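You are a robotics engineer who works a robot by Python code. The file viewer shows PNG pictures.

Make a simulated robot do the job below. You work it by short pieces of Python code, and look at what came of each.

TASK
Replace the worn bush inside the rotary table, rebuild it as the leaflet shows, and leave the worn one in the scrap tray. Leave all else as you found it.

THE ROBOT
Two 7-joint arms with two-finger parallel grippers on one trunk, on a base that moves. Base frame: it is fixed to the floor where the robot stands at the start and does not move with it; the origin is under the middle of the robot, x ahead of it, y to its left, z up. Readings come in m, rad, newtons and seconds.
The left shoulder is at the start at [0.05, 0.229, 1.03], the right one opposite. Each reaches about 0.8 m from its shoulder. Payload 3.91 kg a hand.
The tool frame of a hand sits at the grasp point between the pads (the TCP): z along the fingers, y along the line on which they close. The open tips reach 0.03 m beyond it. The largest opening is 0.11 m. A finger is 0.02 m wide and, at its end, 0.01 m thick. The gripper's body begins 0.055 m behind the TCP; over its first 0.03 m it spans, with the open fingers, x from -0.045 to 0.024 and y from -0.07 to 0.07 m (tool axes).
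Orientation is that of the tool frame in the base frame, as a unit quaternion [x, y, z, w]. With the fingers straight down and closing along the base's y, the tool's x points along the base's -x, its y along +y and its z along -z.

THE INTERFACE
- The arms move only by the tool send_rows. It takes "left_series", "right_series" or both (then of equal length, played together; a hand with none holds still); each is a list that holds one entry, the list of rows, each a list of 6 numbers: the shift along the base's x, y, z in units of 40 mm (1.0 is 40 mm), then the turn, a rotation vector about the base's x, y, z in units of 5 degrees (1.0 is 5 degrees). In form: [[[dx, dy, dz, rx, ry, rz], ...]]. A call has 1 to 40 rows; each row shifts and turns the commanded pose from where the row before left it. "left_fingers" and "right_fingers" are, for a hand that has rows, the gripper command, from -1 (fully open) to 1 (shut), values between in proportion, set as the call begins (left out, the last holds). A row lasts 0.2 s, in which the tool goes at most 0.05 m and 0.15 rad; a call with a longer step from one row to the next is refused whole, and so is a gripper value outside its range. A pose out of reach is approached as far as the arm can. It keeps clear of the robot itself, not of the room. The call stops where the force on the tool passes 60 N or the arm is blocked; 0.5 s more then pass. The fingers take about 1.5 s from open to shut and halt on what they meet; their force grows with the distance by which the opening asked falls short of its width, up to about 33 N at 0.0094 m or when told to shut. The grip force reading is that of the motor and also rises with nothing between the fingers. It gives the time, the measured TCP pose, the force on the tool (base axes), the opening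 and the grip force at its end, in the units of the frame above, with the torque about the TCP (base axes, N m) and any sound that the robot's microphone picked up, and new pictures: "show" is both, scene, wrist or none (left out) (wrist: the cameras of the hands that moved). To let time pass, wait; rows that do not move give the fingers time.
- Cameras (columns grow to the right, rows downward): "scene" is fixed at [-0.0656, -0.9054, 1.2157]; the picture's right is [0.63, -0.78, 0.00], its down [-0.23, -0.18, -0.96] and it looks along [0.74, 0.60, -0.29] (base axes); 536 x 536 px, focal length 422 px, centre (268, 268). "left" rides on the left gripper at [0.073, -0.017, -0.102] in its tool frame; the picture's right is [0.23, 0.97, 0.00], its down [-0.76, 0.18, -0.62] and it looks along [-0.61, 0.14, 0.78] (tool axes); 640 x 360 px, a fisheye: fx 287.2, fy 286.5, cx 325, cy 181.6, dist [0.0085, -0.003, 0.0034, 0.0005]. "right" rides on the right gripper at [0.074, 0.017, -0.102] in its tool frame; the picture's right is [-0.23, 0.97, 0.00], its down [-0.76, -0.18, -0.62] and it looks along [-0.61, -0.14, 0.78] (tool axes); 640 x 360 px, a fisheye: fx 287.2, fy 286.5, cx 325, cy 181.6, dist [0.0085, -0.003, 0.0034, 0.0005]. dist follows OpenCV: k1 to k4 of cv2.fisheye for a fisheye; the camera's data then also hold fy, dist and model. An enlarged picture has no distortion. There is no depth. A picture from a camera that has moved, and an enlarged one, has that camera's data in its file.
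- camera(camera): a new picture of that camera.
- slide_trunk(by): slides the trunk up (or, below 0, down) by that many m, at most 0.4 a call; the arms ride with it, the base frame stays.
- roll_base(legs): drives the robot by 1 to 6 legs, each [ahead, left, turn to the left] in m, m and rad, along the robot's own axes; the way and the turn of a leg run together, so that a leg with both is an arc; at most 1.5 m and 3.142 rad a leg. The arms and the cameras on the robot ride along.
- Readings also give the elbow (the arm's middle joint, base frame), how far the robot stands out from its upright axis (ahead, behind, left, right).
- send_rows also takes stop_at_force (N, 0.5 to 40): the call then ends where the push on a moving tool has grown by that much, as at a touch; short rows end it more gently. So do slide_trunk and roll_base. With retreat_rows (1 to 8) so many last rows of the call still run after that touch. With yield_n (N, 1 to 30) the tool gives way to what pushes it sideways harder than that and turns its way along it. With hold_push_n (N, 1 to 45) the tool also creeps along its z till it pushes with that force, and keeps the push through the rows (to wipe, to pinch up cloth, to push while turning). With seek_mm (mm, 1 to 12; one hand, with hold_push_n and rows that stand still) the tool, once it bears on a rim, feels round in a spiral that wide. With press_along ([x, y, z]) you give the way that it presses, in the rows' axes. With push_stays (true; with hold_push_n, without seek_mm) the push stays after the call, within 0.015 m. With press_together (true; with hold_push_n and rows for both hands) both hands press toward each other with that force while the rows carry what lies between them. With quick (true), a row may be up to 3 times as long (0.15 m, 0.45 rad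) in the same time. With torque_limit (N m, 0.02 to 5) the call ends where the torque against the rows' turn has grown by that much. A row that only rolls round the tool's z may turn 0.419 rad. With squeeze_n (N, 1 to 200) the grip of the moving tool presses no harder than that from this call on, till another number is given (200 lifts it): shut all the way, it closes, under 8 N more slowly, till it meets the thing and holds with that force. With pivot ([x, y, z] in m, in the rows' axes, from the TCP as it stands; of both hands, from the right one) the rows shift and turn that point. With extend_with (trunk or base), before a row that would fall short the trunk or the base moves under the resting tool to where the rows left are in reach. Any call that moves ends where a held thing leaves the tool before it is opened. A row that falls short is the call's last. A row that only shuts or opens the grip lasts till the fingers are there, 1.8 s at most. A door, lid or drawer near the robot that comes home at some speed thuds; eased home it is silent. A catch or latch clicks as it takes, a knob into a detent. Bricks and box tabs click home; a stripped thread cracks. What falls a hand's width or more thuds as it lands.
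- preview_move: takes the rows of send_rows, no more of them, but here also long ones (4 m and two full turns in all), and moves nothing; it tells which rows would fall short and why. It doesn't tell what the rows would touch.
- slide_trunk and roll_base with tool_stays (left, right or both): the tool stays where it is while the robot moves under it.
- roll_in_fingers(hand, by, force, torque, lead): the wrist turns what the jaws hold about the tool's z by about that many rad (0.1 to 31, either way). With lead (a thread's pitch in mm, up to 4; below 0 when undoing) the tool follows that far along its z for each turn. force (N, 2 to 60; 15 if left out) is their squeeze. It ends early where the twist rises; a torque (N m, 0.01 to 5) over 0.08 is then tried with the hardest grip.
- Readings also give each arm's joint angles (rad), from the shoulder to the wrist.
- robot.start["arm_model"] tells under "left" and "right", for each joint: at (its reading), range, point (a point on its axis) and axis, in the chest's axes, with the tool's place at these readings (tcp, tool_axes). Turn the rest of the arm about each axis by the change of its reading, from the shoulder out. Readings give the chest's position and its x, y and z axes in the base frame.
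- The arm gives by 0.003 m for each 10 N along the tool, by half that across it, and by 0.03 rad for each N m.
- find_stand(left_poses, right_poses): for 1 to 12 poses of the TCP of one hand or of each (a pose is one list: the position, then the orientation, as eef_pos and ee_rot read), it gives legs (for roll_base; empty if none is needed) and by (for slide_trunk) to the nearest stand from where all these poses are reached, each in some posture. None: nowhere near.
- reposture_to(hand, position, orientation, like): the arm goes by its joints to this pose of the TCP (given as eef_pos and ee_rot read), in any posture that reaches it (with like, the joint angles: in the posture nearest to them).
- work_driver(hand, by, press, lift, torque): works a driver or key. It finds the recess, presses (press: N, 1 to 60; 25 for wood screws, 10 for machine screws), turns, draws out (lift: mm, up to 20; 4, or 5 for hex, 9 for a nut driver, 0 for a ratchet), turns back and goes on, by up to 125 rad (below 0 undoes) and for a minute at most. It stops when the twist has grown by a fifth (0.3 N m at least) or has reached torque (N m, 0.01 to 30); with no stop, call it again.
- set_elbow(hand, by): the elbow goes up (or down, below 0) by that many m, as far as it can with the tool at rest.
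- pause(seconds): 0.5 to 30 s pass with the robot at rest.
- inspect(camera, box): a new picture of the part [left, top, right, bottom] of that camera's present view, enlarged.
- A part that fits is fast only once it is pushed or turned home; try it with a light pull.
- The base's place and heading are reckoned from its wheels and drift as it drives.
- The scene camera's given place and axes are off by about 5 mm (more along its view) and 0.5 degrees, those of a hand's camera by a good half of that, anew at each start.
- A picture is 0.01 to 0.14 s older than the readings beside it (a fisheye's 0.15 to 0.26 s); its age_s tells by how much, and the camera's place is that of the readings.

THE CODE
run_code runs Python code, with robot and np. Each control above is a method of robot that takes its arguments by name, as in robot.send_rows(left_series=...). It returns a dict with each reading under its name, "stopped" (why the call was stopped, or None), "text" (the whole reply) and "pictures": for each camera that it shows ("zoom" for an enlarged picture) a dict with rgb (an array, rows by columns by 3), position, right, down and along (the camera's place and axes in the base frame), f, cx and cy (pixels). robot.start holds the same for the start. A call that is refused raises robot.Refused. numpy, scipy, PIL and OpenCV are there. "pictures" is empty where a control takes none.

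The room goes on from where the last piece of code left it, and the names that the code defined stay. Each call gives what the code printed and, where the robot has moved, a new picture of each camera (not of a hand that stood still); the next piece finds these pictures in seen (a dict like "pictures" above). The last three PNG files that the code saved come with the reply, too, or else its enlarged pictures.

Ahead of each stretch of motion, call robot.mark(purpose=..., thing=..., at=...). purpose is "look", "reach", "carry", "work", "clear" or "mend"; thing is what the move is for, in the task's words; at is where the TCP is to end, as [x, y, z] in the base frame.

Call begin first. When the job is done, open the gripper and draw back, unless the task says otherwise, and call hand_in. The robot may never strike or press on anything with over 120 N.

Request:
begin()

```text
The code runs in /workdir/runs/start0.
time: 0.0
left_eef_pos: [0.3968, 0.1304, 1.0368]
left_ee_rot: [-0.001, 1.0, 0.001, 0.0]
left_contact_force: [0.3, 0.2, -0.1]
left_torque: [0.0, 0.02, 0.0]
left_width: 0.1101
left_gripper_force: 0.0
left_joint angles: [1.897, 0.623, -1.33, 1.805, -1.192, 1.913, -1.859]
left_elbow: [0.2996, 0.3934, 1.1207]
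right_eef_pos: [0.3529, -0.2224, 1.0508]
right_ee_rot: [0.001, 1.0, 0.0, 0.0]
right_contact_force: [-0.4, 0.2, -0.5]
right_torque: [-0.02, 0.0, -0.01]
right_width: 0.1097
right_gripper_force: 0.1
right_joint angles: [-0.367, 2.346, 0.82, 1.983, -0.803, 1.531, -2.285]
right_elbow: [0.1447, -0.4388, 1.2344]
trunk travel left (down, up): [-0.25, 0.253]
robot x, y, heading: [-0.004, 0.0037, -0.006]
stands out: [0.441, 0.295, 0.459, 0.513]
chest position: [0.0003, 0.0002, 1.0301]
chest axes: [[1.0, 0.0, 0.0], [0.0, 1.0, 0.0], [0.0, 0.0, 1.0]]
at 0 s; pictures: scene, right, left
```

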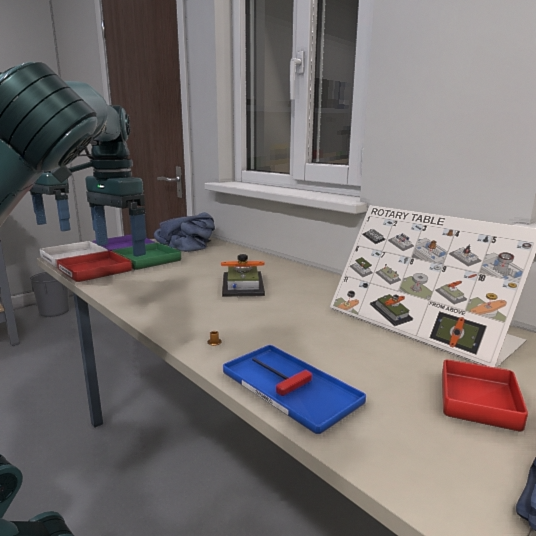

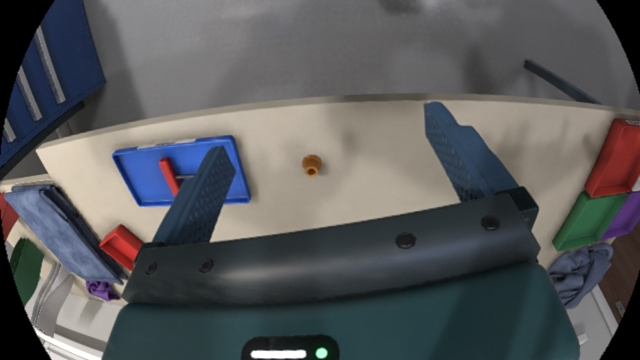

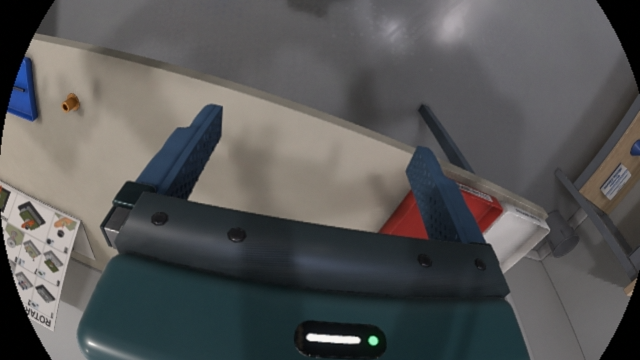

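```python
from PIL import Image
import cv2, json
def save(p,name,scale=1):
    im=Image.fromarray(p['rgb'])
    if scale!=1: im=im.resize((int(im.width*scale),int(im.height*scale)),Image.LANCZOS)
    im.save(name)
r=robot.inspect(camera='scene',box=[330,190,536,396])
print(r['text'])
z=r['pictures']['zoom']; print({k:(v if k!='rgb' else v.shape) for k,v in z.items()})
save(z,'leaf.png')
r=robot.inspect(camera='scene',box=[198,225,288,315])
save(r['pictures']['zoom'],'tab.png')
print(robot.start.keys())
```

```text
2.60 times; it has an f, cx and cy of its own
{'position': array([-0.0656, -0.9054,  1.2157]), 'right': array([ 0.6263, -0.7796,  0.    ]), 'down': array([-0.2295, -0.1844, -0.9557]), 'along': array([ 0.745 ,  0.5986, -0.2944]), 'f': 1096.7, 'cx': -161.3, 'cy': 203.0, 'age_s': 0.019, 'rgb': (536, 536, 3)}
dict_keys(['stopped', 'text', 'time', 'left_eef_pos', 'left_ee_rot', 'left_contact_force', 'left_torque', 'left_width', 'left_gripper_force', 'left_joint angles', 'left_elbow', 'right_eef_pos', 'right_ee_rot', 'right_contact_force', 'right_torque', 'right_width', 'right_gripper_force', 'right_joint angles', 'right_elbow', 'trunk travel left (down, up)', 'robot x, y, heading', 'stands out', 'chest position', 'chest axes', 'pictures', 'arm_model'])
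at 0 s; pictures: leaf.png, tab.png
```

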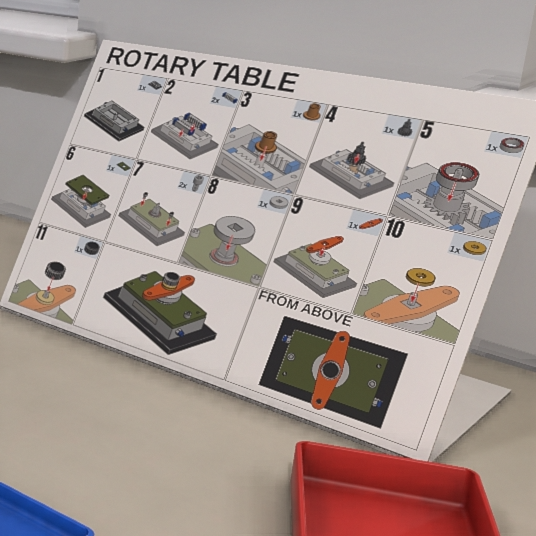

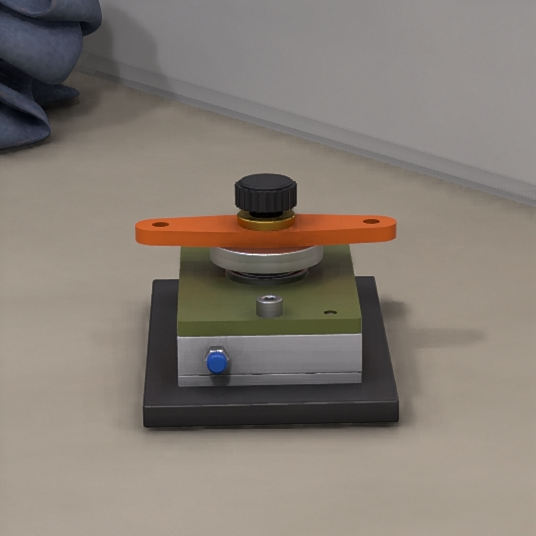

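```python
def zoom(cam,box,name=None,scale=1):
    r=robot.inspect(camera=cam,box=[int(v) for v in box]); z=r['pictures']['zoom']
    if name: save(z,name,scale)
    return z
zoom('scene',[352,210,432,290],'a.png',2)
zoom('scene',[405,220,485,300],'b.png',2)
zoom('scene',[460,230,536,306],'c.png',2)
```

```text
at 0 s; pictures: a.png, b.png, c.png
```

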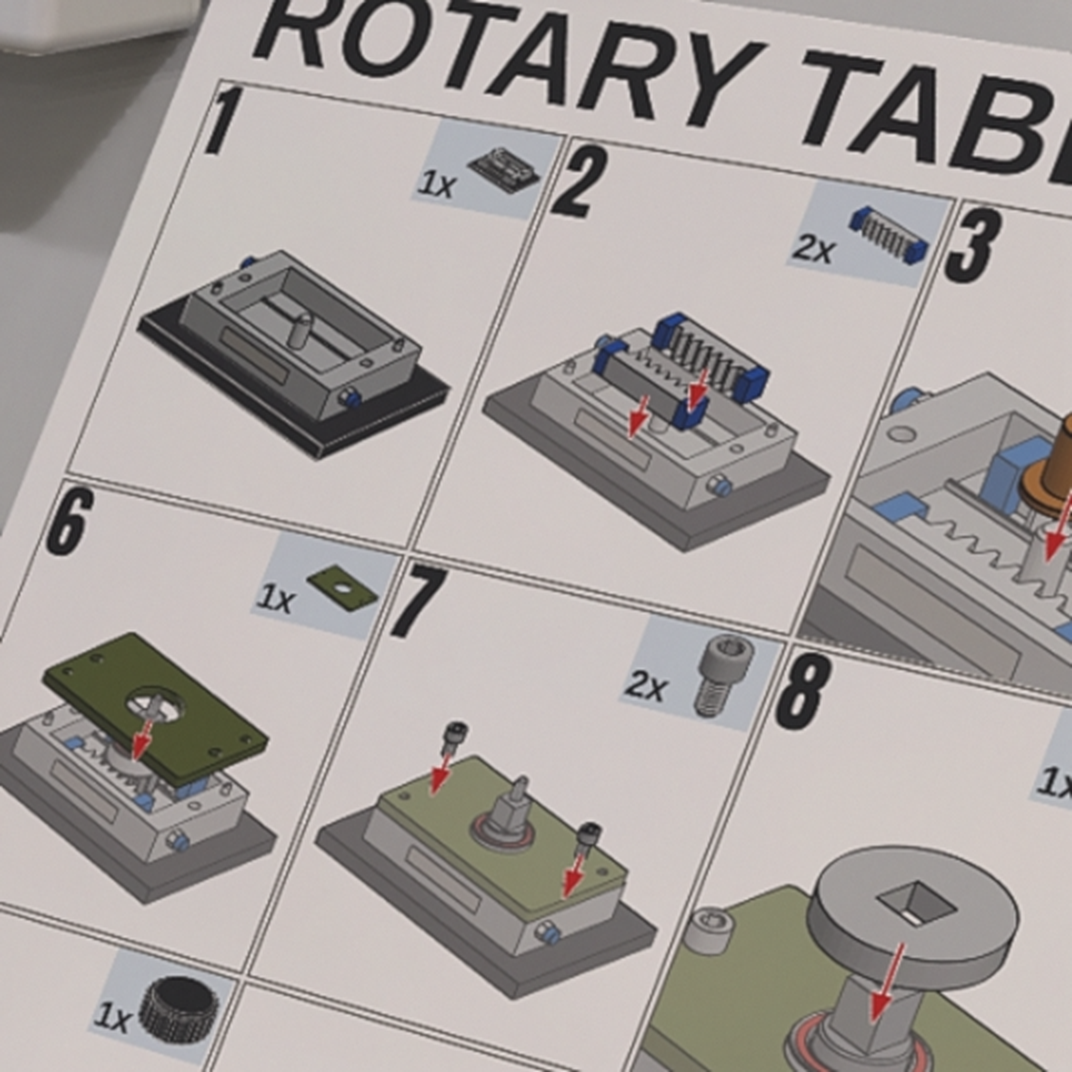

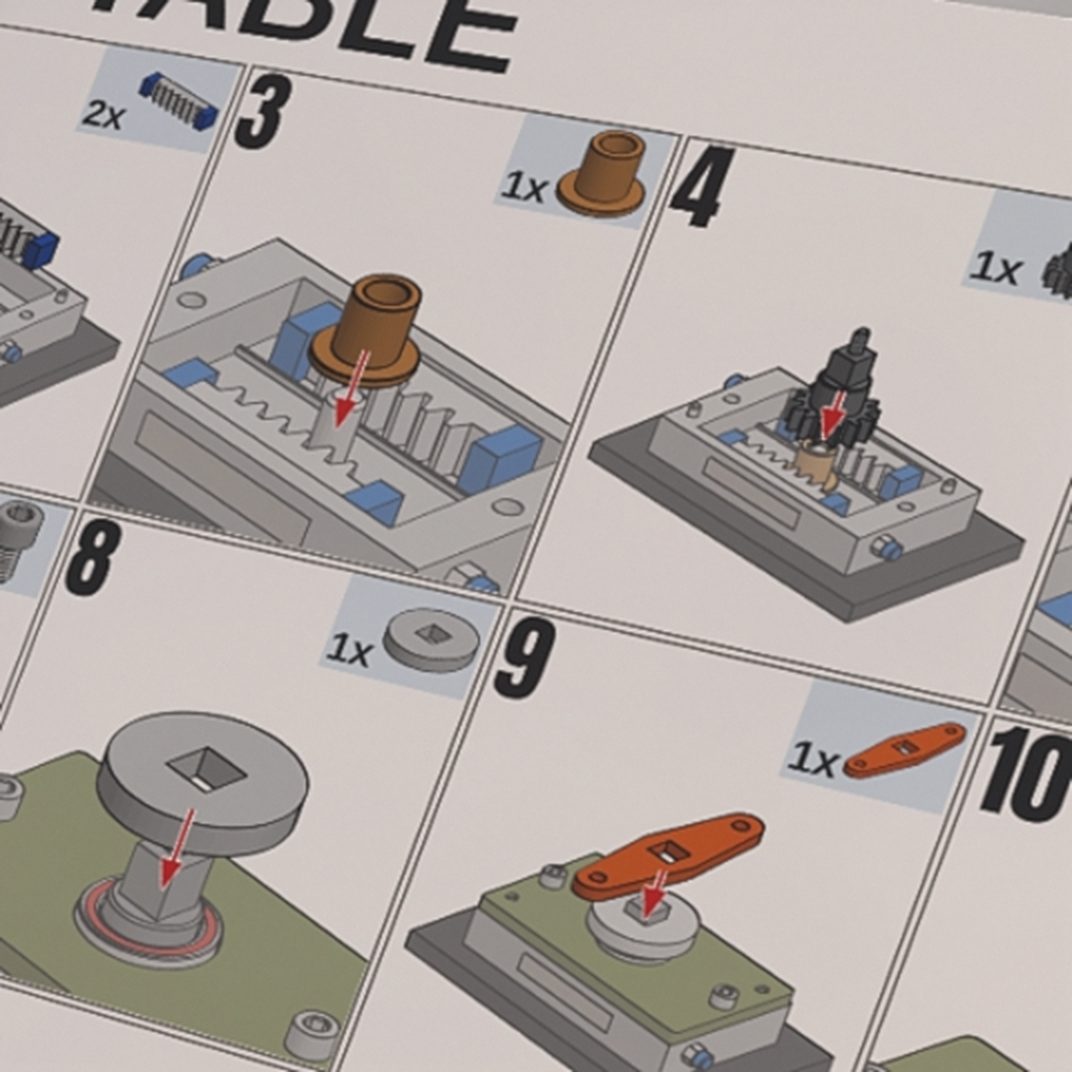

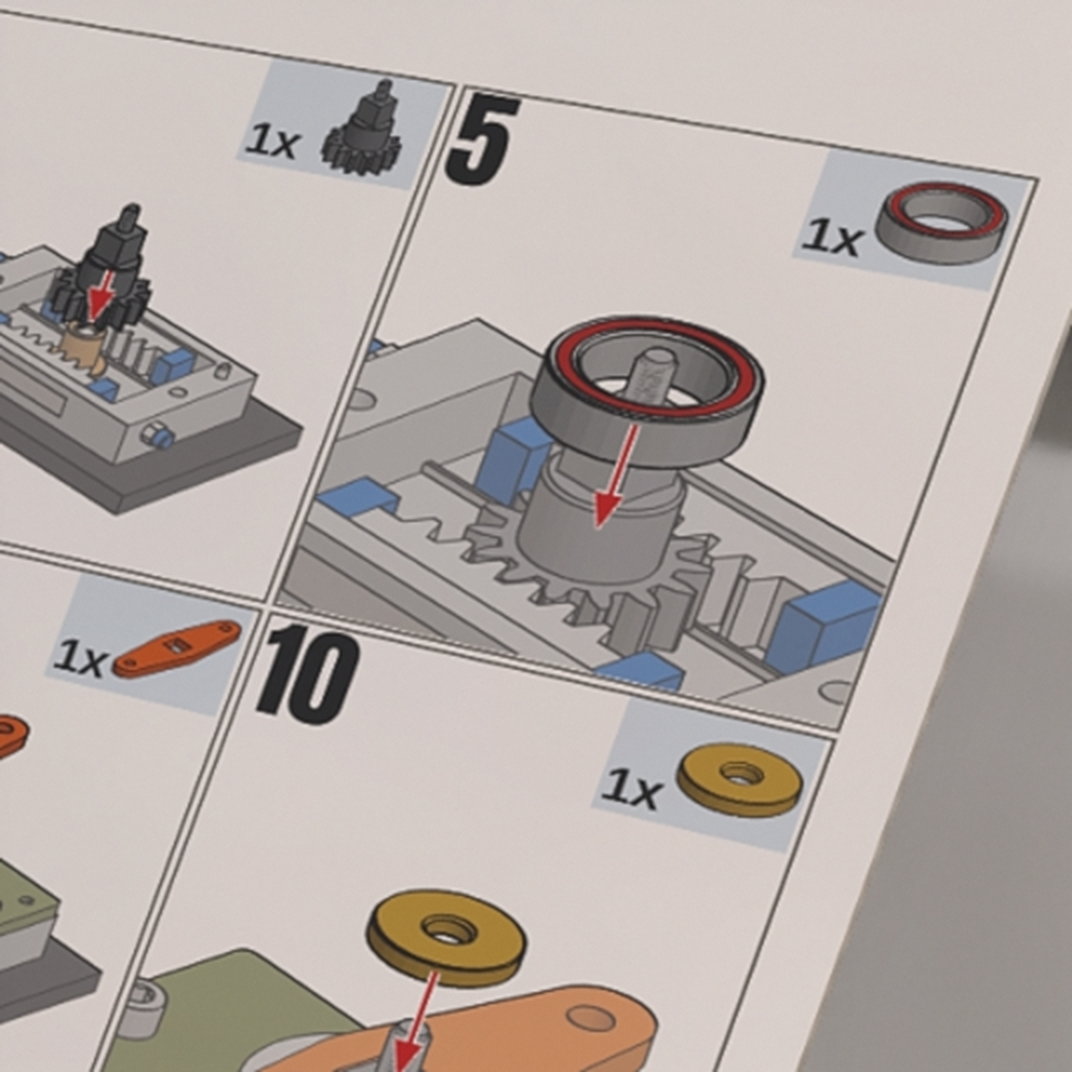

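```python
zoom('scene',[330,245,410,325],'a.png',2)
zoom('scene',[395,260,475,340],'b.png',2)
zoom('scene',[425,265,525,365],'c.png',2)
```

```text
at 0 s; pictures: a.png, b.png, c.png
```

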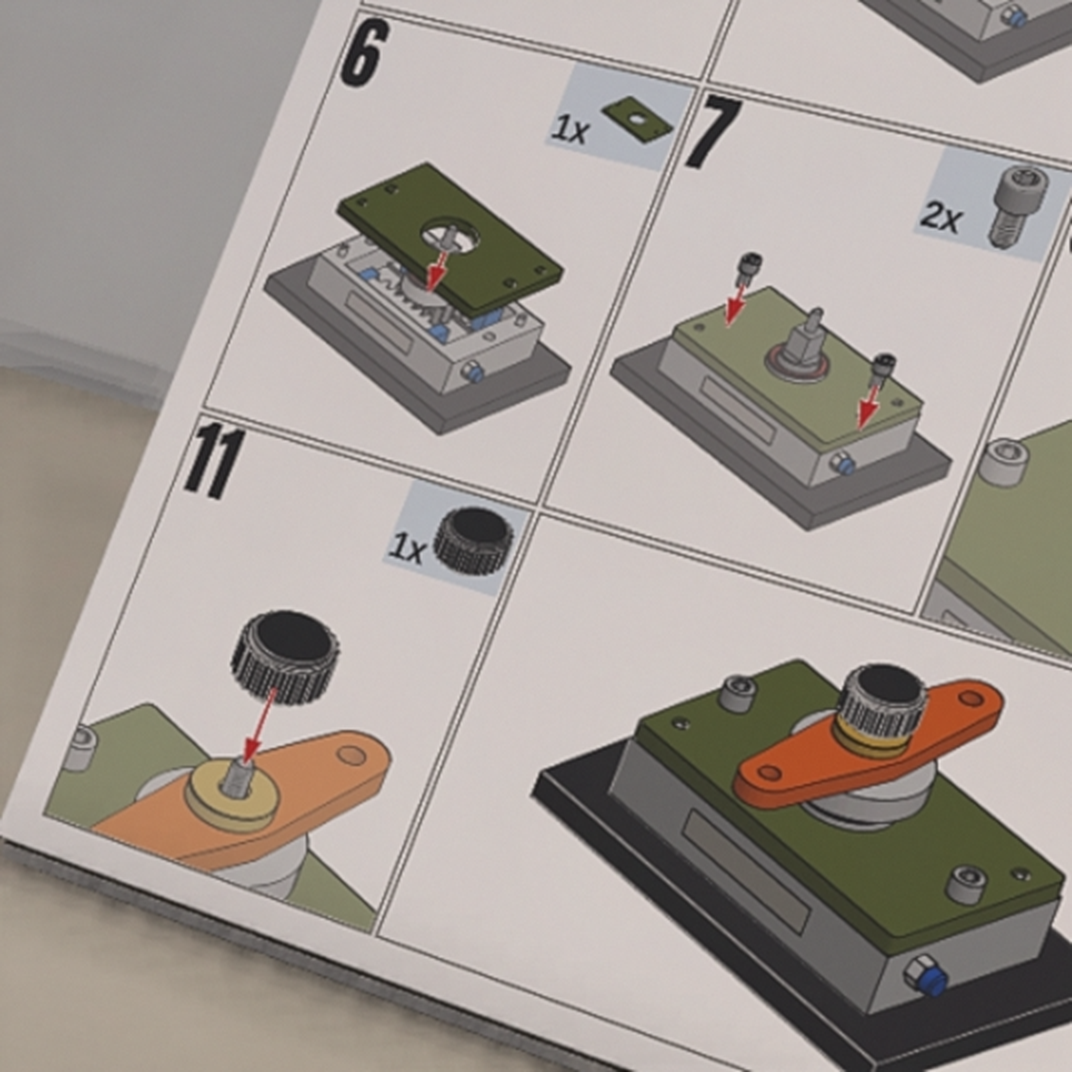

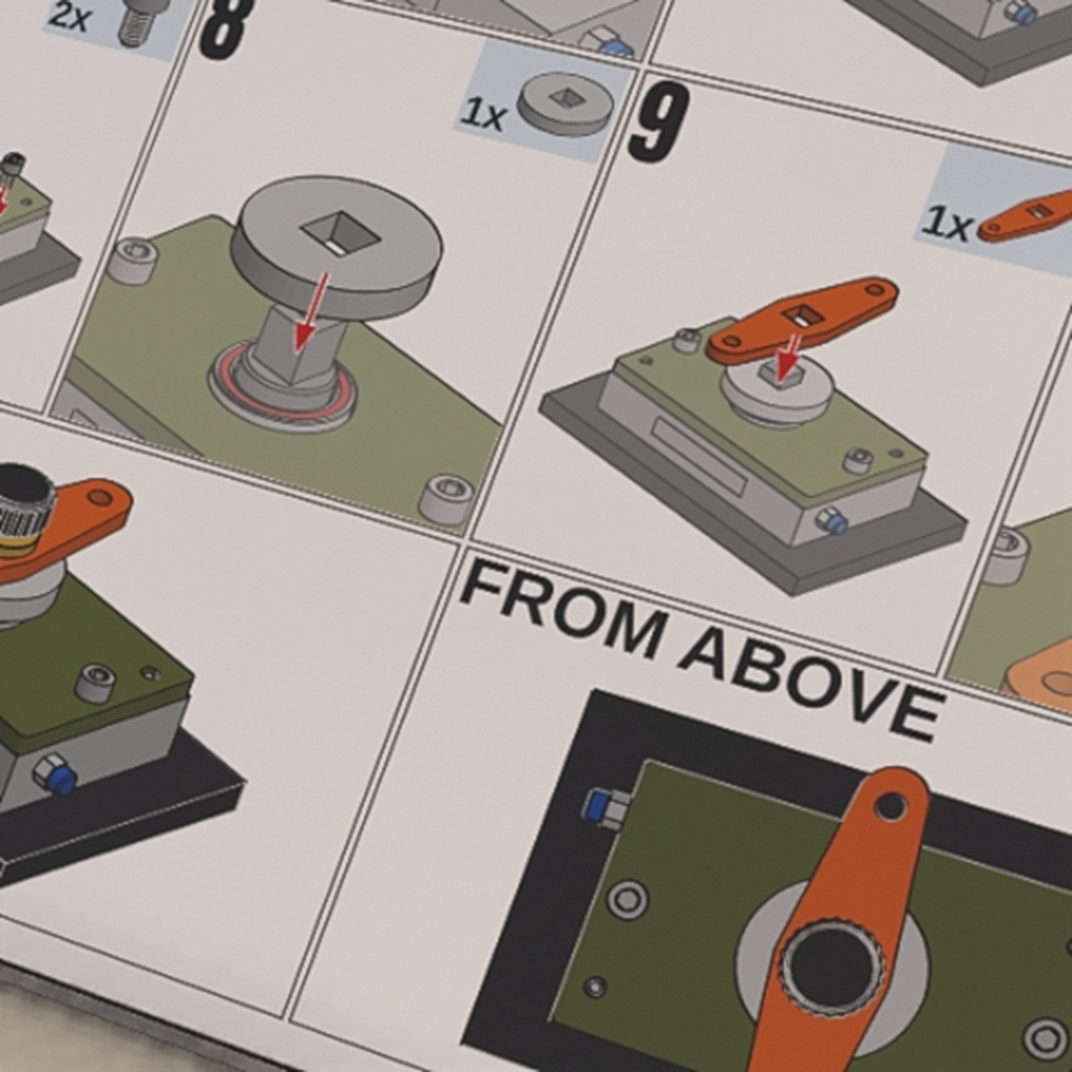

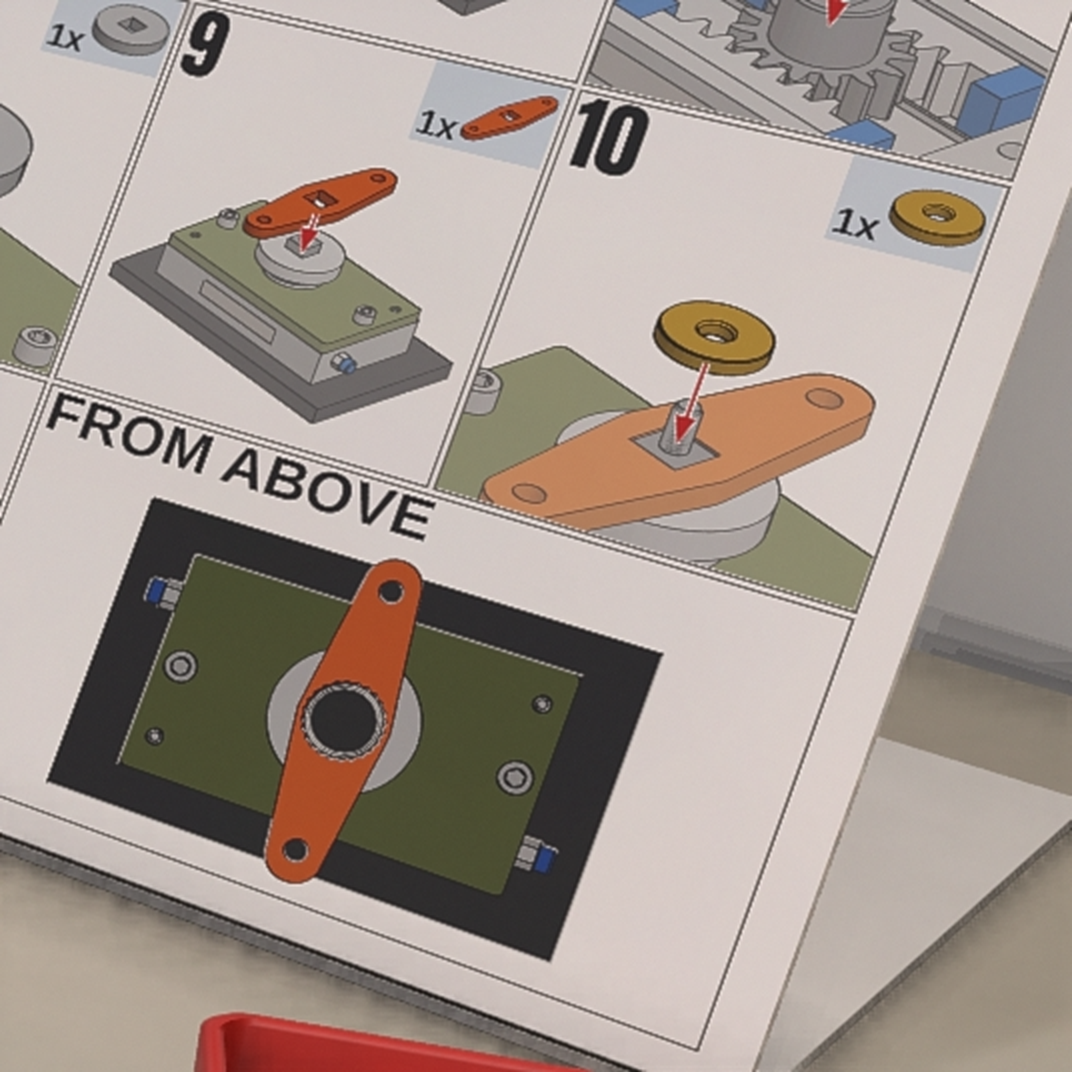

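```python
zoom('scene',[215,315,375,475],'a.png',2)
zoom('scene',[30,180,200,350],'b.png',2)
zoom('scene',[185,310,245,370],'c.png',1)
```

```text
at 0 s; pictures: a.png, b.png, c.png
```

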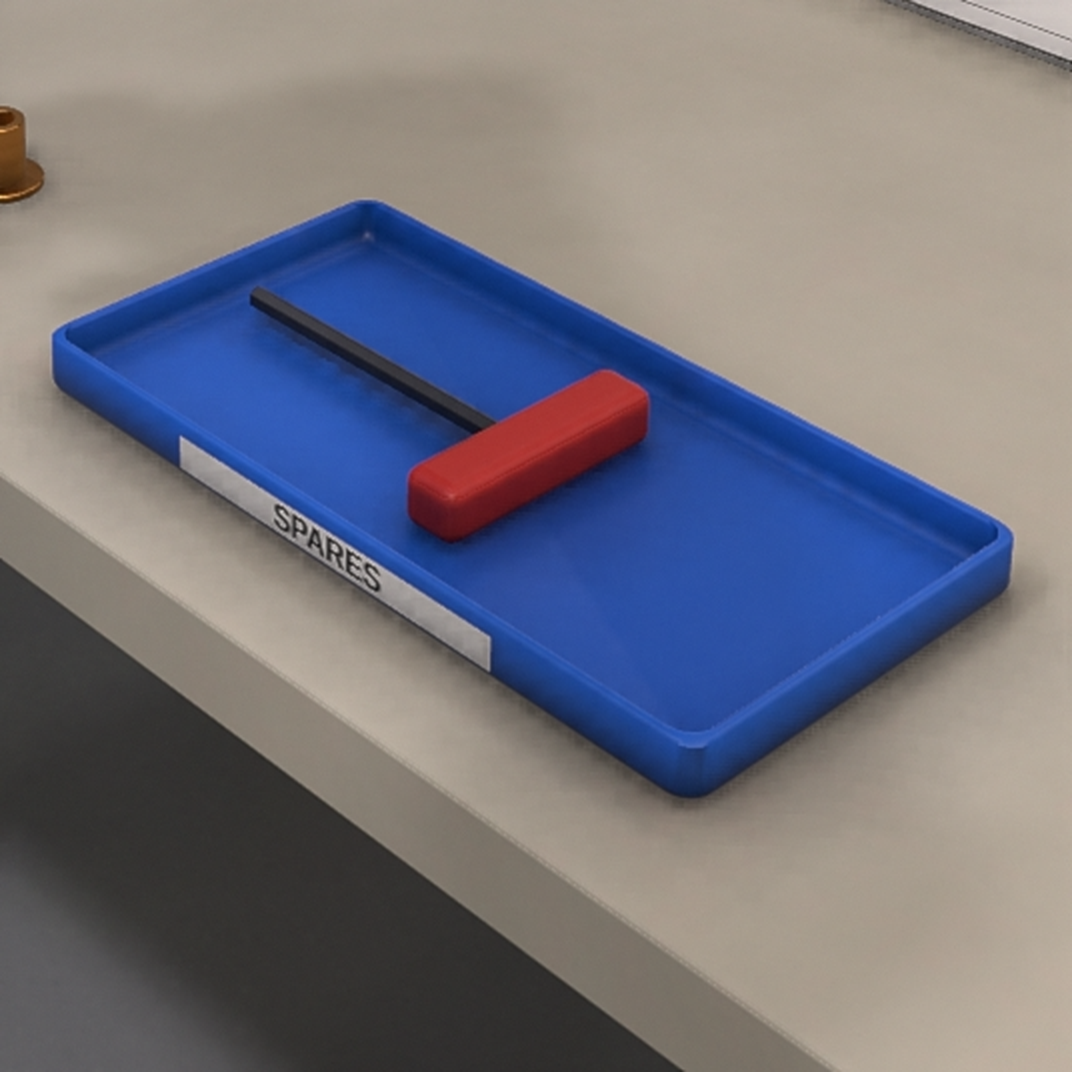

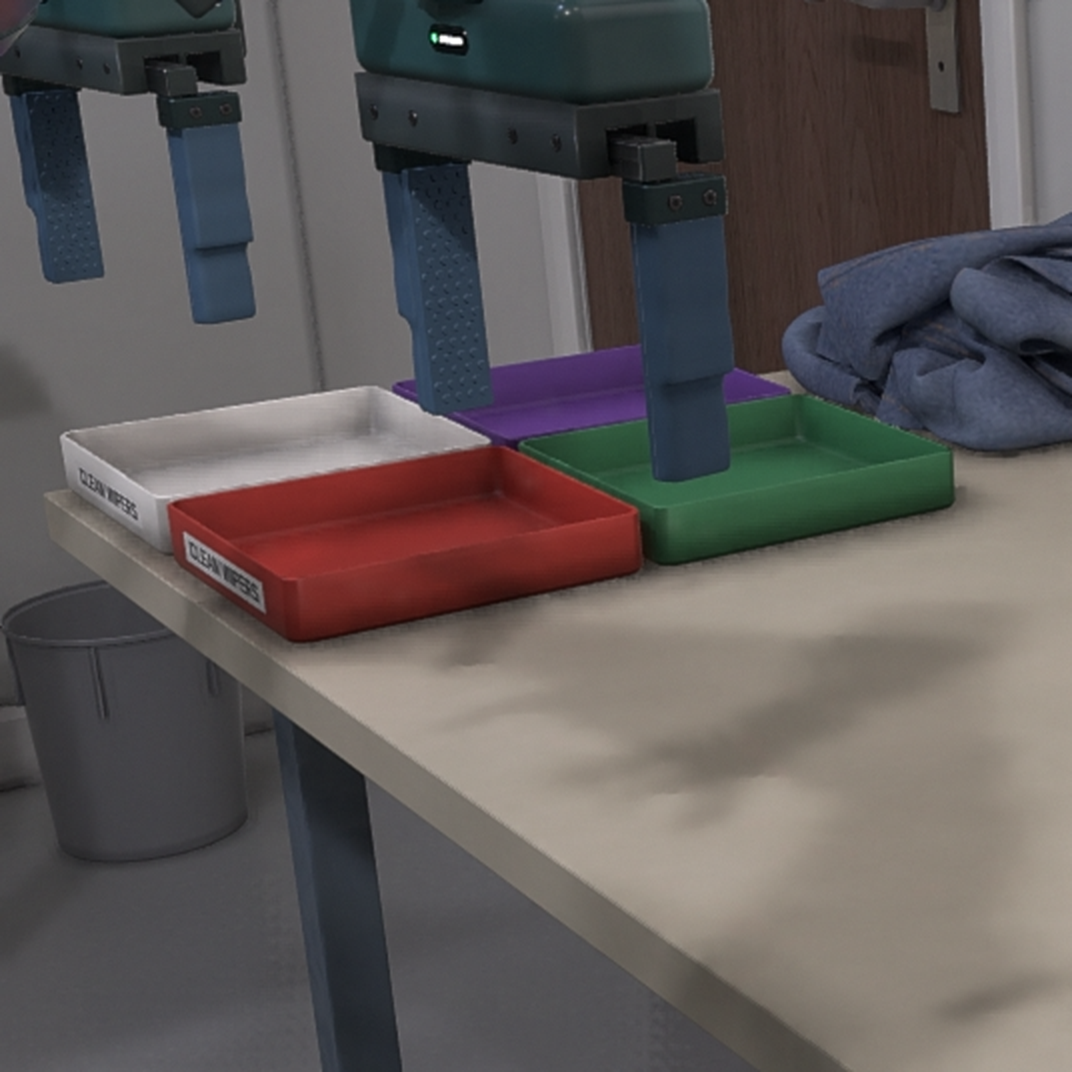

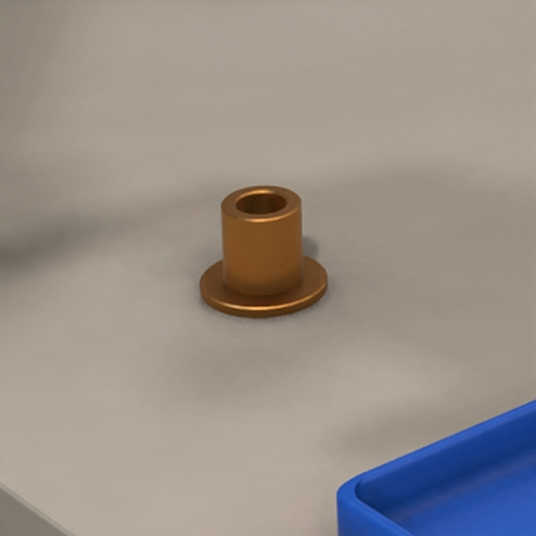

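```python
zoom('scene',[426,340,536,450],'a.png',1)
z=zoom('right',[70,190,190,310],'b.png',1)
print({k:(v if k!='rgb' else v.shape) for k,v in z.items()})
zoom('right',[90,110,350,256],'c.png',2)
print({k:(v if k!='rgb' else v.shape) for k,v in robot.start['pictures']['right'].items()})
print(robot.start['arm_model'])
```

```text
{'position': array([ 0.2764, -0.2055,  1.1524]), 'right': array([0.2273, 0.9739, 0.001 ]), 'down': array([ 0.7599, -0.1781,  0.6252]), 'along': array([ 0.609 , -0.1413, -0.7805]), 'f': 761.5, 'cx': 1026.0, 'cy': 48.8, 'age_s': 0.173, 'rgb': (640, 640, 3)}
{'position': array([ 0.2764, -0.2055,  1.1524]), 'right': array([0.2273, 0.9739, 0.001 ]), 'down': array([ 0.7599, -0.1781,  0.6252]), 'along': array([ 0.609 , -0.1413, -0.7805]), 'f': 287.2, 'cx': 325.0, 'cy': 181.6, 'fy': 286.5, 'dist': array([ 0.0085, -0.003 ,  0.0034,  0.0005]), 'model': 'fisheye', 'age_s': 0.173, 'rgb': (360, 640, 3)}
{'left': {'at': [1.8977, 0.62256, -1.33046, 1.80432, -1.19293, 1.91323, -1.85965], 'range': [[-1.15192, 2.96706], [-0.40143, 2.56563], [-2.56563, 2.56563], [0.03491, 2.51327], [-2.86234, 2.86234], [-2.00713, 2.00713], [-3.00197, 3.00197]], 'point': [[0.05, 0.1646, 0.0], [0.05, 0.229, 0.0], [0.1215, 0.2832, 0.0243], [0.2977, 0.394, 0.089], [0.3407, 0.315, 0.1282], [0.3956, 0.1309, 0.1967], [0.3957, 0.1309, 0.1417]], 'axis': [[0.0, -1.0, 0.0], [-0.3212, 0.0, 0.947], [-0.7693, -0.5831, -0.2609], [0.4434, -0.1933, -0.8752], [-0.2695, 0.9025, -0.3359], [0.9581, 0.2863, 0.0006], [-0.0006, 0.0, 1.0]], 'slides': [False, False, False, False, False, False, False], 'tcp': [0.3957, 0.1309, 0.0067], 'tool_axes': [[-1.0, -0.0015, -0.0006], [-0.0015, 1.0, 0.0], [0.0006, 0.0, -1.0]]}, 'right': {'at': [-0.36722, 2.34555, 0.81996, 1.98339, -0.80198, 1.53118, -2.28464], 'range':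 [[-1.15192, 2.96706], [-0.40143, 2.56563], [-2.56563, 2.56563], [0.03491, 2.51327], [-2.86234, 2.86234], [-2.00713, 2.00713], [-3.00197, 3.00197]], 'point': [[0.05, -0.1646, 0.0], [0.05, -0.229, 0.0], [0.0734, -0.2955, 0.0607], [0.1443, -0.4403, 0.2073], [0.2184, -0.3768, 0.2174], [0.3519, -0.2228, 0.2093], [0.3519, -0.2228, 0.1543]], 'axis': [[0.0, -1.0, 0.0], [-0.9333, 0.0, 0.359], [0.2511, -0.7146, 0.6529], [-0.5073, 0.4773, 0.7175], [0.6545, 0.755, -0.0395], [-0.7556, 0.655, -0.001], [0.0008, -0.0005, -1.0]], 'slides': [False, False, False, False, False, False, False], 'tcp': [0.3521, -0.2229, 0.0193], 'tool_axes': [[-1.0, 0.0004, -0.0008], [0.0004, 1.0, -0.0005], [0.0008, -0.0005, -1.0]]}}
at 0 s; pictures: a.png, b.png, c.png
```

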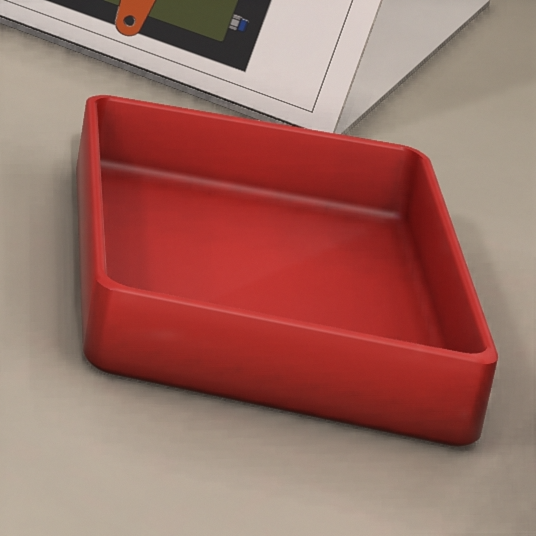

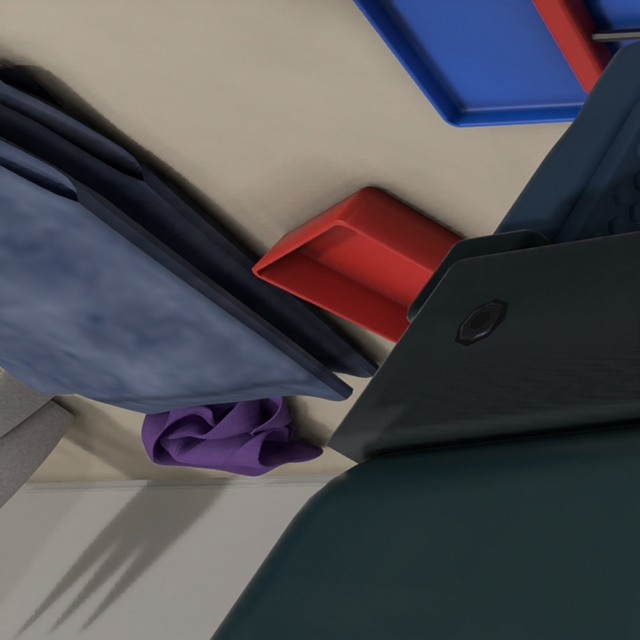

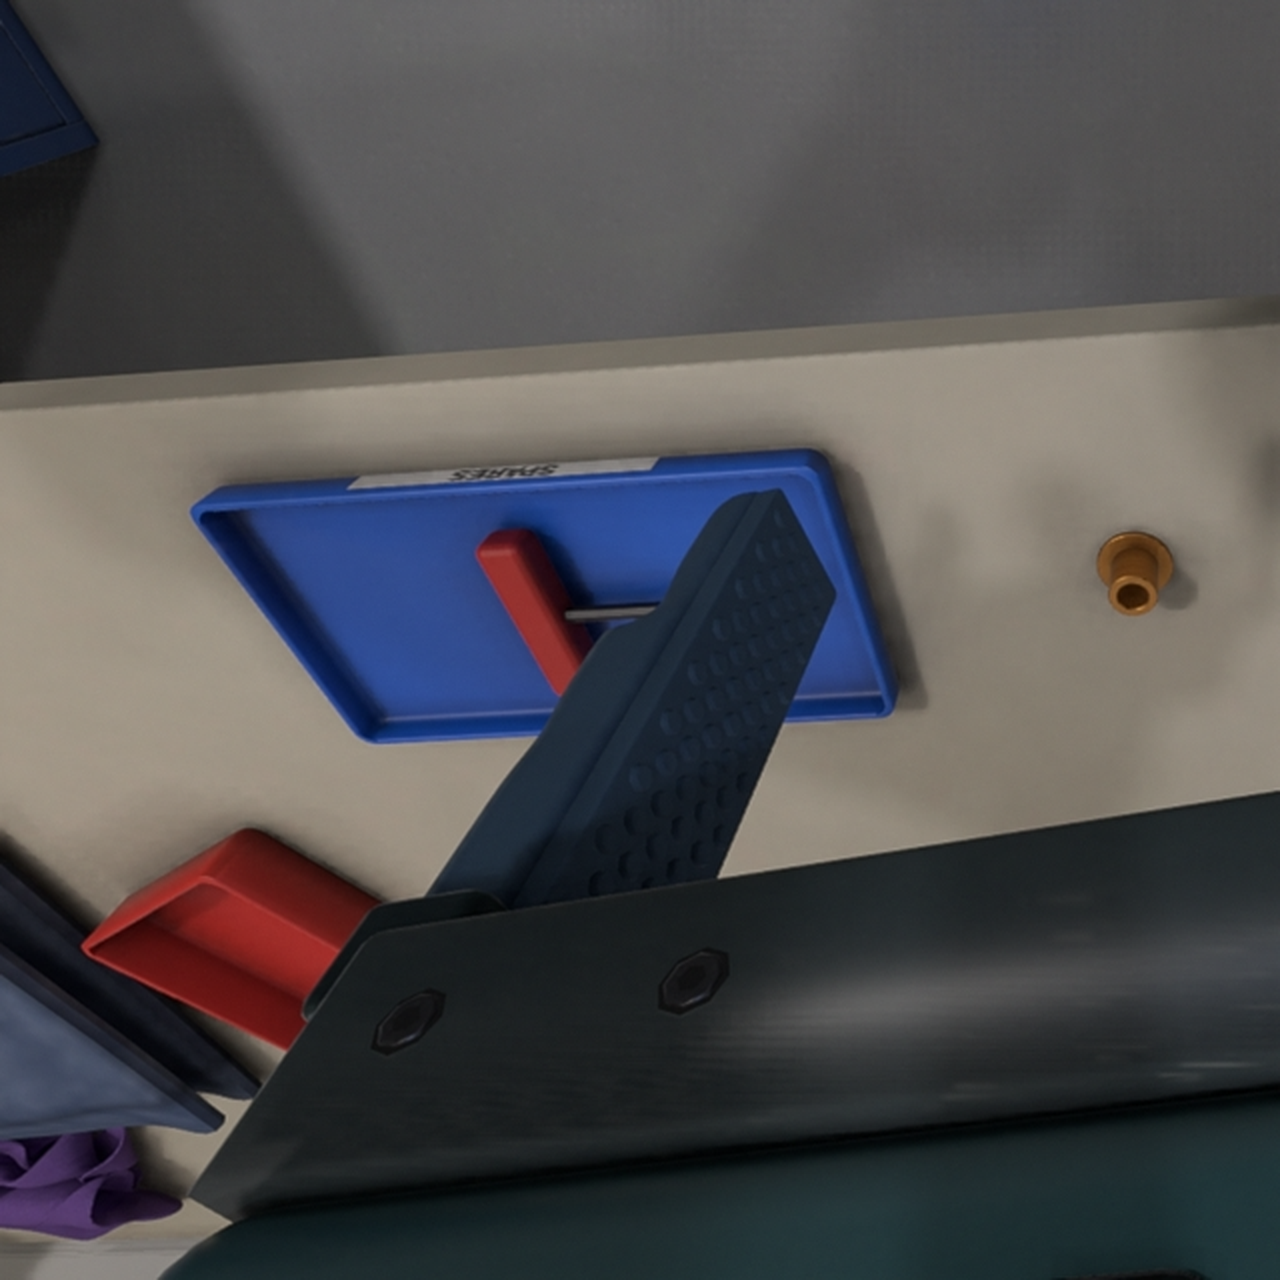

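```python
from scipy.spatial.transform import Rotation as R
from scipy.optimize import least_squares
np.set_printoptions(precision=4,suppress=True,linewidth=160)
def ray(p,u,v):
    if p.get('model')=='fisheye':
        K=np.array([[p['f'],0,p['cx']],[0,p['fy'],p['cy']],[0,0,1.]])
        x=(u-p['cx'])/p['f']; y=(v-p['cy'])/p['fy']; td=np.hypot(x,y); th=td; k=p['dist']
        for _ in range(20): th=td/(1+k[0]*th**2+k[1]*th**4+k[2]*th**6+k[3]*th**8)
        d=np.array([np.sin(th)*x/max(td,1e-9),np.sin(th)*y/max(td,1e-9),np.cos(th)])
    else: d=np.array([(u-p['cx'])/p['f'],(v-p['cy'])/p['f'],1.])
    w=d[0]*np.array(p['right'])+d[1]*np.array(p['down'])+d[2]*np.array(p['along'])
    return np.array(p['position']),w/np.linalg.norm(w)
def proj(p,X):
    X=np.atleast_2d(X)-np.array(p['position'])
    x=X@np.array(p['right']);y=X@np.array(p['down']);z=X@np.array(p['along'])
    if p.get('model')=='fisheye':
        r=np.hypot(x,y); th=np.arctan2(r,z);k=p['dist']; td=th*(1+k[0]*th**2+k[1]*th**4+k[2]*th**6+k[3]*th**8)
        return np.c_[p['cx']+p['f']*td*x/r,p['cy']+p['fy']*td*y/r]
    return np.c_[p['cx']+p['f']*x/z,p['cy']+p['f']*y/z]
def onz(p,u,v,z):
    o,d=ray(p,u,v); return o+d*(z-o[2])/d[2]
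def tri(obs):
    A=np.zeros((3,3));b=np.zeros(3);rs=[]
    for p,u,v in obs:
        o,d=ray(p,u,v);M=np.eye(3)-np.outer(d,d);A+=M;b+=M@o;rs.append((o,M))
    X=np.linalg.solve(A,b); return X,[round(float(np.linalg.norm(M@(X-o))),4) for o,M in rs]
zs=zoom('scene',[185,310,245,370])
zr=zoom('right',[282,135,342,195],'a.png')
zl=zoom('left',[40,73,100,133],'b.png')
zoom('right',[0,170,110,340],'c.png')
```

```text
at 0 s; pictures: a.png, b.png, c.png
```

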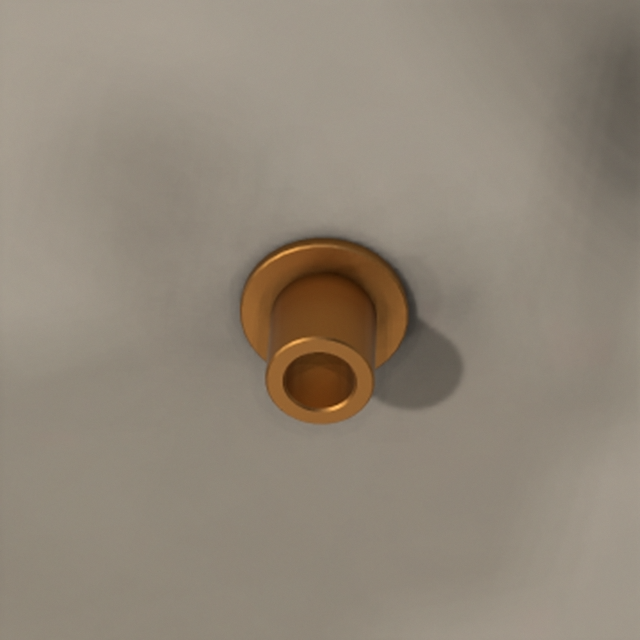

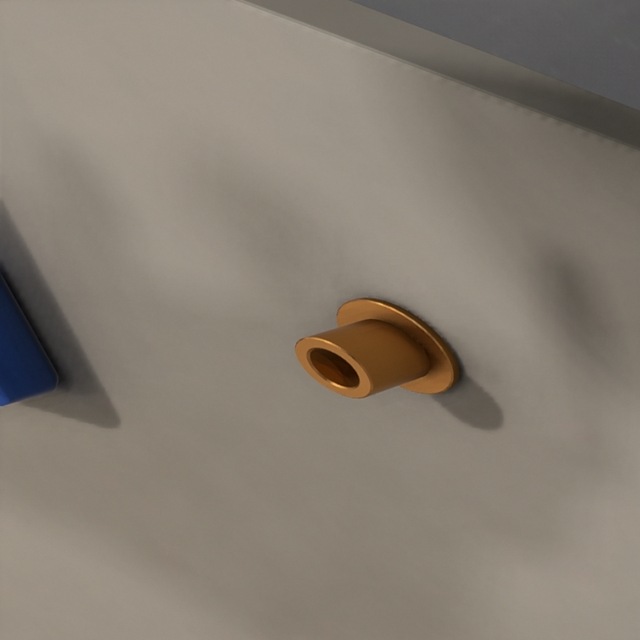

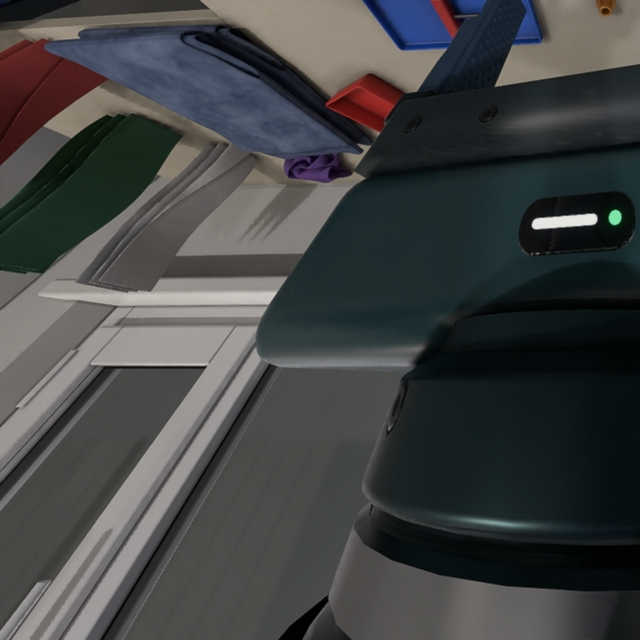

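```python
top,e=tri([(zs,261.5,204),(zr,320,381),(zl,333,367)]);print(top,e)
print(tri([(zr,320,381),(zl,333,367)]))
bot,e=tri([(zs,264,282),(zr,325,310),(zl,395,347)]);print(bot,e)
print(tri([(zr,325,310),(zl,395,347)]))
d=np.linalg.norm(top-zr['position']); 
def wid(p,u1,v1,u2,v2,z): return np.linalg.norm(onz(p,u1,v1,z)-onz(p,u2,v2,z))
print('OD',wid(zr,266,381,374,381,top[2]),'ID',wid(zr,284,381,356,381,top[2]),'fl',wid(zr,241,310,409,310,bot[2]))
zt=zoom('scene',[198,225,288,315])
S=robot.start['pictures']['scene']
T=bot[2]-0.002
for n,(u,v) in dict(bl=(144,426),br=(398,421)).items(): print(n,onz(zt,u,v,T))
for n,(u,v) in dict(trayA=(444,415),trayB=(524,431),blueA=(223,372),blueB=(318,433),blueC=(366,402),leafL=(331,307),leafR=(493,366),edge1=(38,257),edge2=(430,536),redL=(77,281),grn=(181,261)).items(): print(n,onz(S,u,v,T))
```

```text
[ 0.5251 -0.2814  0.8044] [0.003, 0.0023, 0.0026]
(array([ 0.529 , -0.2848,  0.8009]), [0.0009, 0.0009])
[ 0.5249 -0.2814  0.7832] [0.003, 0.0021, 0.003]
(array([ 0.5284, -0.2843,  0.78  ]), [0.0014, 0.0014])
OD 0.019642757060790446 ID 0.013095171368065293 fl 0.03168407413949734
bl [ 0.7347 -0.0936  0.7812]
br [ 0.8166 -0.1848  0.7812]
trayA [ 0.5757 -0.7609  0.7812]
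trayB [ 0.6128 -0.8702  0.7812]
blueA [ 0.4437 -0.3839  0.7812]
blueB [ 0.4085 -0.6234  0.7812]
blueC [ 0.5283 -0.6449  0.7812]
leafL [ 0.8621 -0.3776  0.7812]
leafR [ 0.7973 -0.788   0.7812]
edge1 [0.5943 0.7536 0.7812]
edge2 [ 0.3389 -0.8179  0.7812]
redL [0.5436 0.364  0.7812]
grn [0.9009 0.2842 0.7812]
at 0 s; pictures: 020_zoom.png
```

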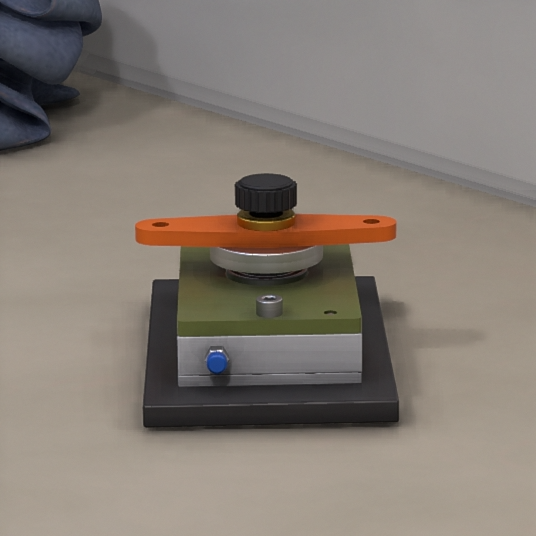

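```python
print(onz(zs,264,282,0.780))
def down(yaw,tilt=0):
    # yaw: azimuth the hand camera looks towards (deg); tilt: fingers lean forward along that azimuth
    return R.from_euler('z',yaw,degrees=True)*R.from_euler('y',-tilt,degrees=True)*R.from_quat([0,1,0,0])
def P(p,r): return [float(v) for v in p]+[float(v) for v in r.as_quat()]
r=robot.find_stand(right_poses=[P([0.84,-0.08,0.82],down(-48)),P([0.84,-0.08,0.95],down(42))],left_poses=[P([0.885,-0.04,0.95],down(0))])
print(r)
r=robot.find_stand(right_poses=[P([0.84,-0.08,0.82],down(-48)),P([0.84,-0.08,0.95],down(42)),P([0.66,-0.8,0.85],down(-50,20)),P([0.48,-0.5,0.82],down(0))],left_poses=[P([0.885,-0.04,0.95],down(0))])
print(r)
zoom('scene',[0,400,136,536],'a.png')
zoom('right',[300,0,500,112],'b.png')
zoom('left',[220,0,420,112],'c.png')
```

```text
[ 0.5253 -0.2769  0.78  ]
{'stopped': None, 'text': 'legs: [[0.3, -0.075, 0.0]]\nby: 0.1', 'legs': [[0.3, -0.075, 0.0]], 'by': 0.1, 'pictures': {}}
{'stopped': None, 'text': 'legs: [[0.3, -0.075, 0.0]]\nby: 0.1', 'legs': [[0.3, -0.075, 0.0]], 'by': 0.1, 'pictures': {}}
at 0 s; pictures: scene, a.png, b.png, c.png
```

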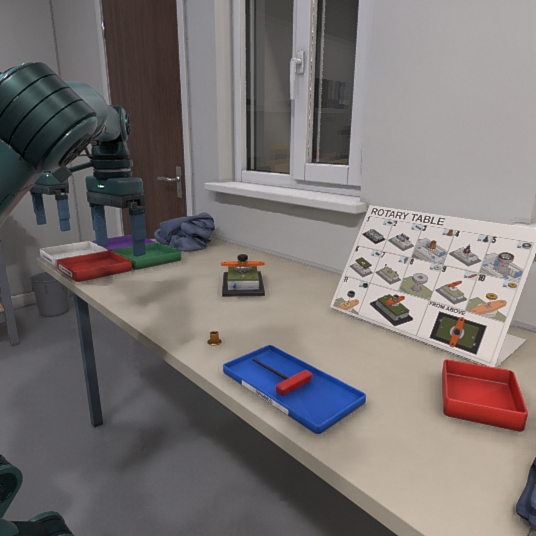

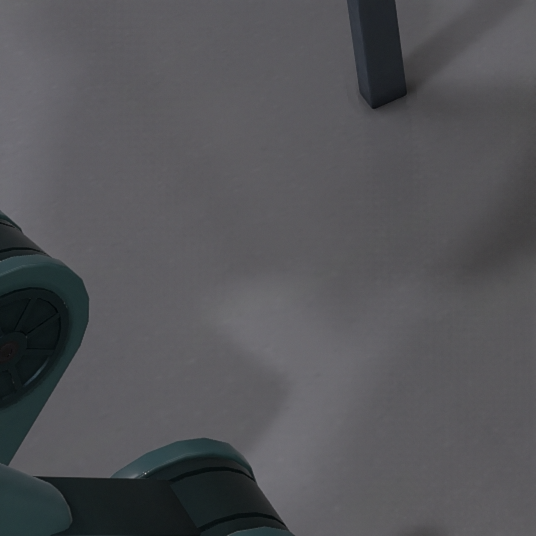

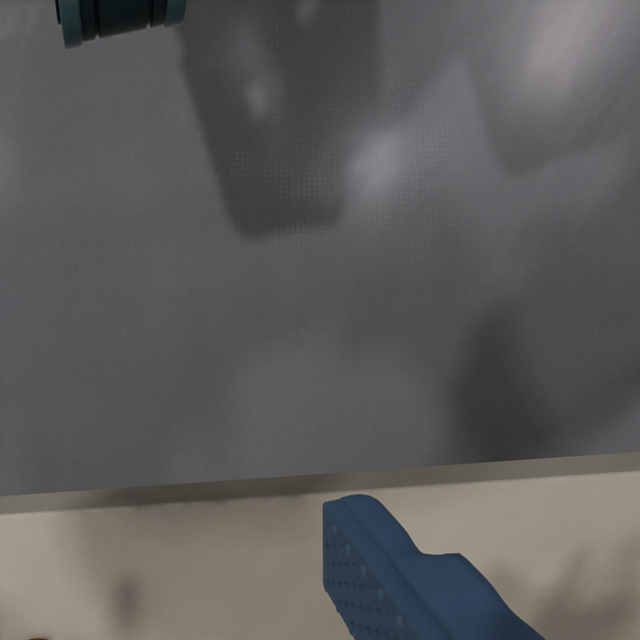

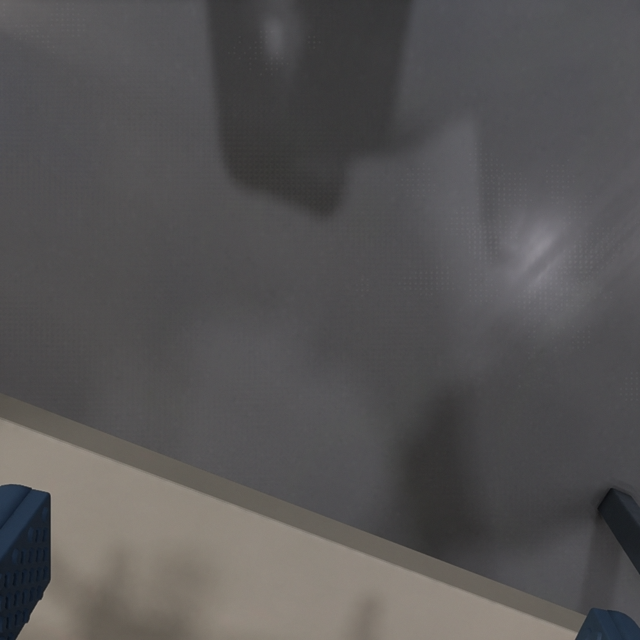

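```python
robot.mark(purpose='reach',thing='rotary table',at=[0.55,-0.28,1.05])
r=robot.roll_base(legs=[[0.2,-0.06,0.0]])
print(r['text'])
```

```text
time: 1.9
left_eef_pos: [0.5955, 0.0682, 1.036]
left_ee_rot: [0.003, 1.0, 0.0, 0.0]
left_contact_force: [-0.5, 0.0, 0.5]
left_torque: [0.02, 0.03, 0.03]
left_width: 0.1101
left_gripper_force: 0.1
left_joint angles: [1.897, 0.623, -1.33, 1.805, -1.192, 1.913, -1.859]
left_elbow: [0.4995, 0.3295, 1.1202]
right_eef_pos: [0.5498, -0.2854, 1.049]
right_ee_rot: [0.003, 1.0, 0.0, 0.0]
right_contact_force: [0.0, -0.7, 0.0]
right_torque: [-0.03, 0.0, -0.03]
right_width: 0.1097
right_gripper_force: 0.1
right_joint angles: [-0.367, 2.346, 0.82, 1.983, -0.803, 1.531, -2.285]
right_elbow: [0.3378, -0.5037, 1.2361]
trunk travel left (down, up): [-0.25, 0.253]
robot x, y, heading: [0.1982, -0.0574, -0.006]
stands out: [0.441, 0.295, 0.459, 0.513]
chest position: [0.1985, -0.0596, 1.0299]
chest axes: [[1.0, -0.0064, -0.0002], [0.0064, 1.0, 0.0001], [0.0002, -0.0001, 1.0]]
at 2 s; pictures: scene, right, left
```

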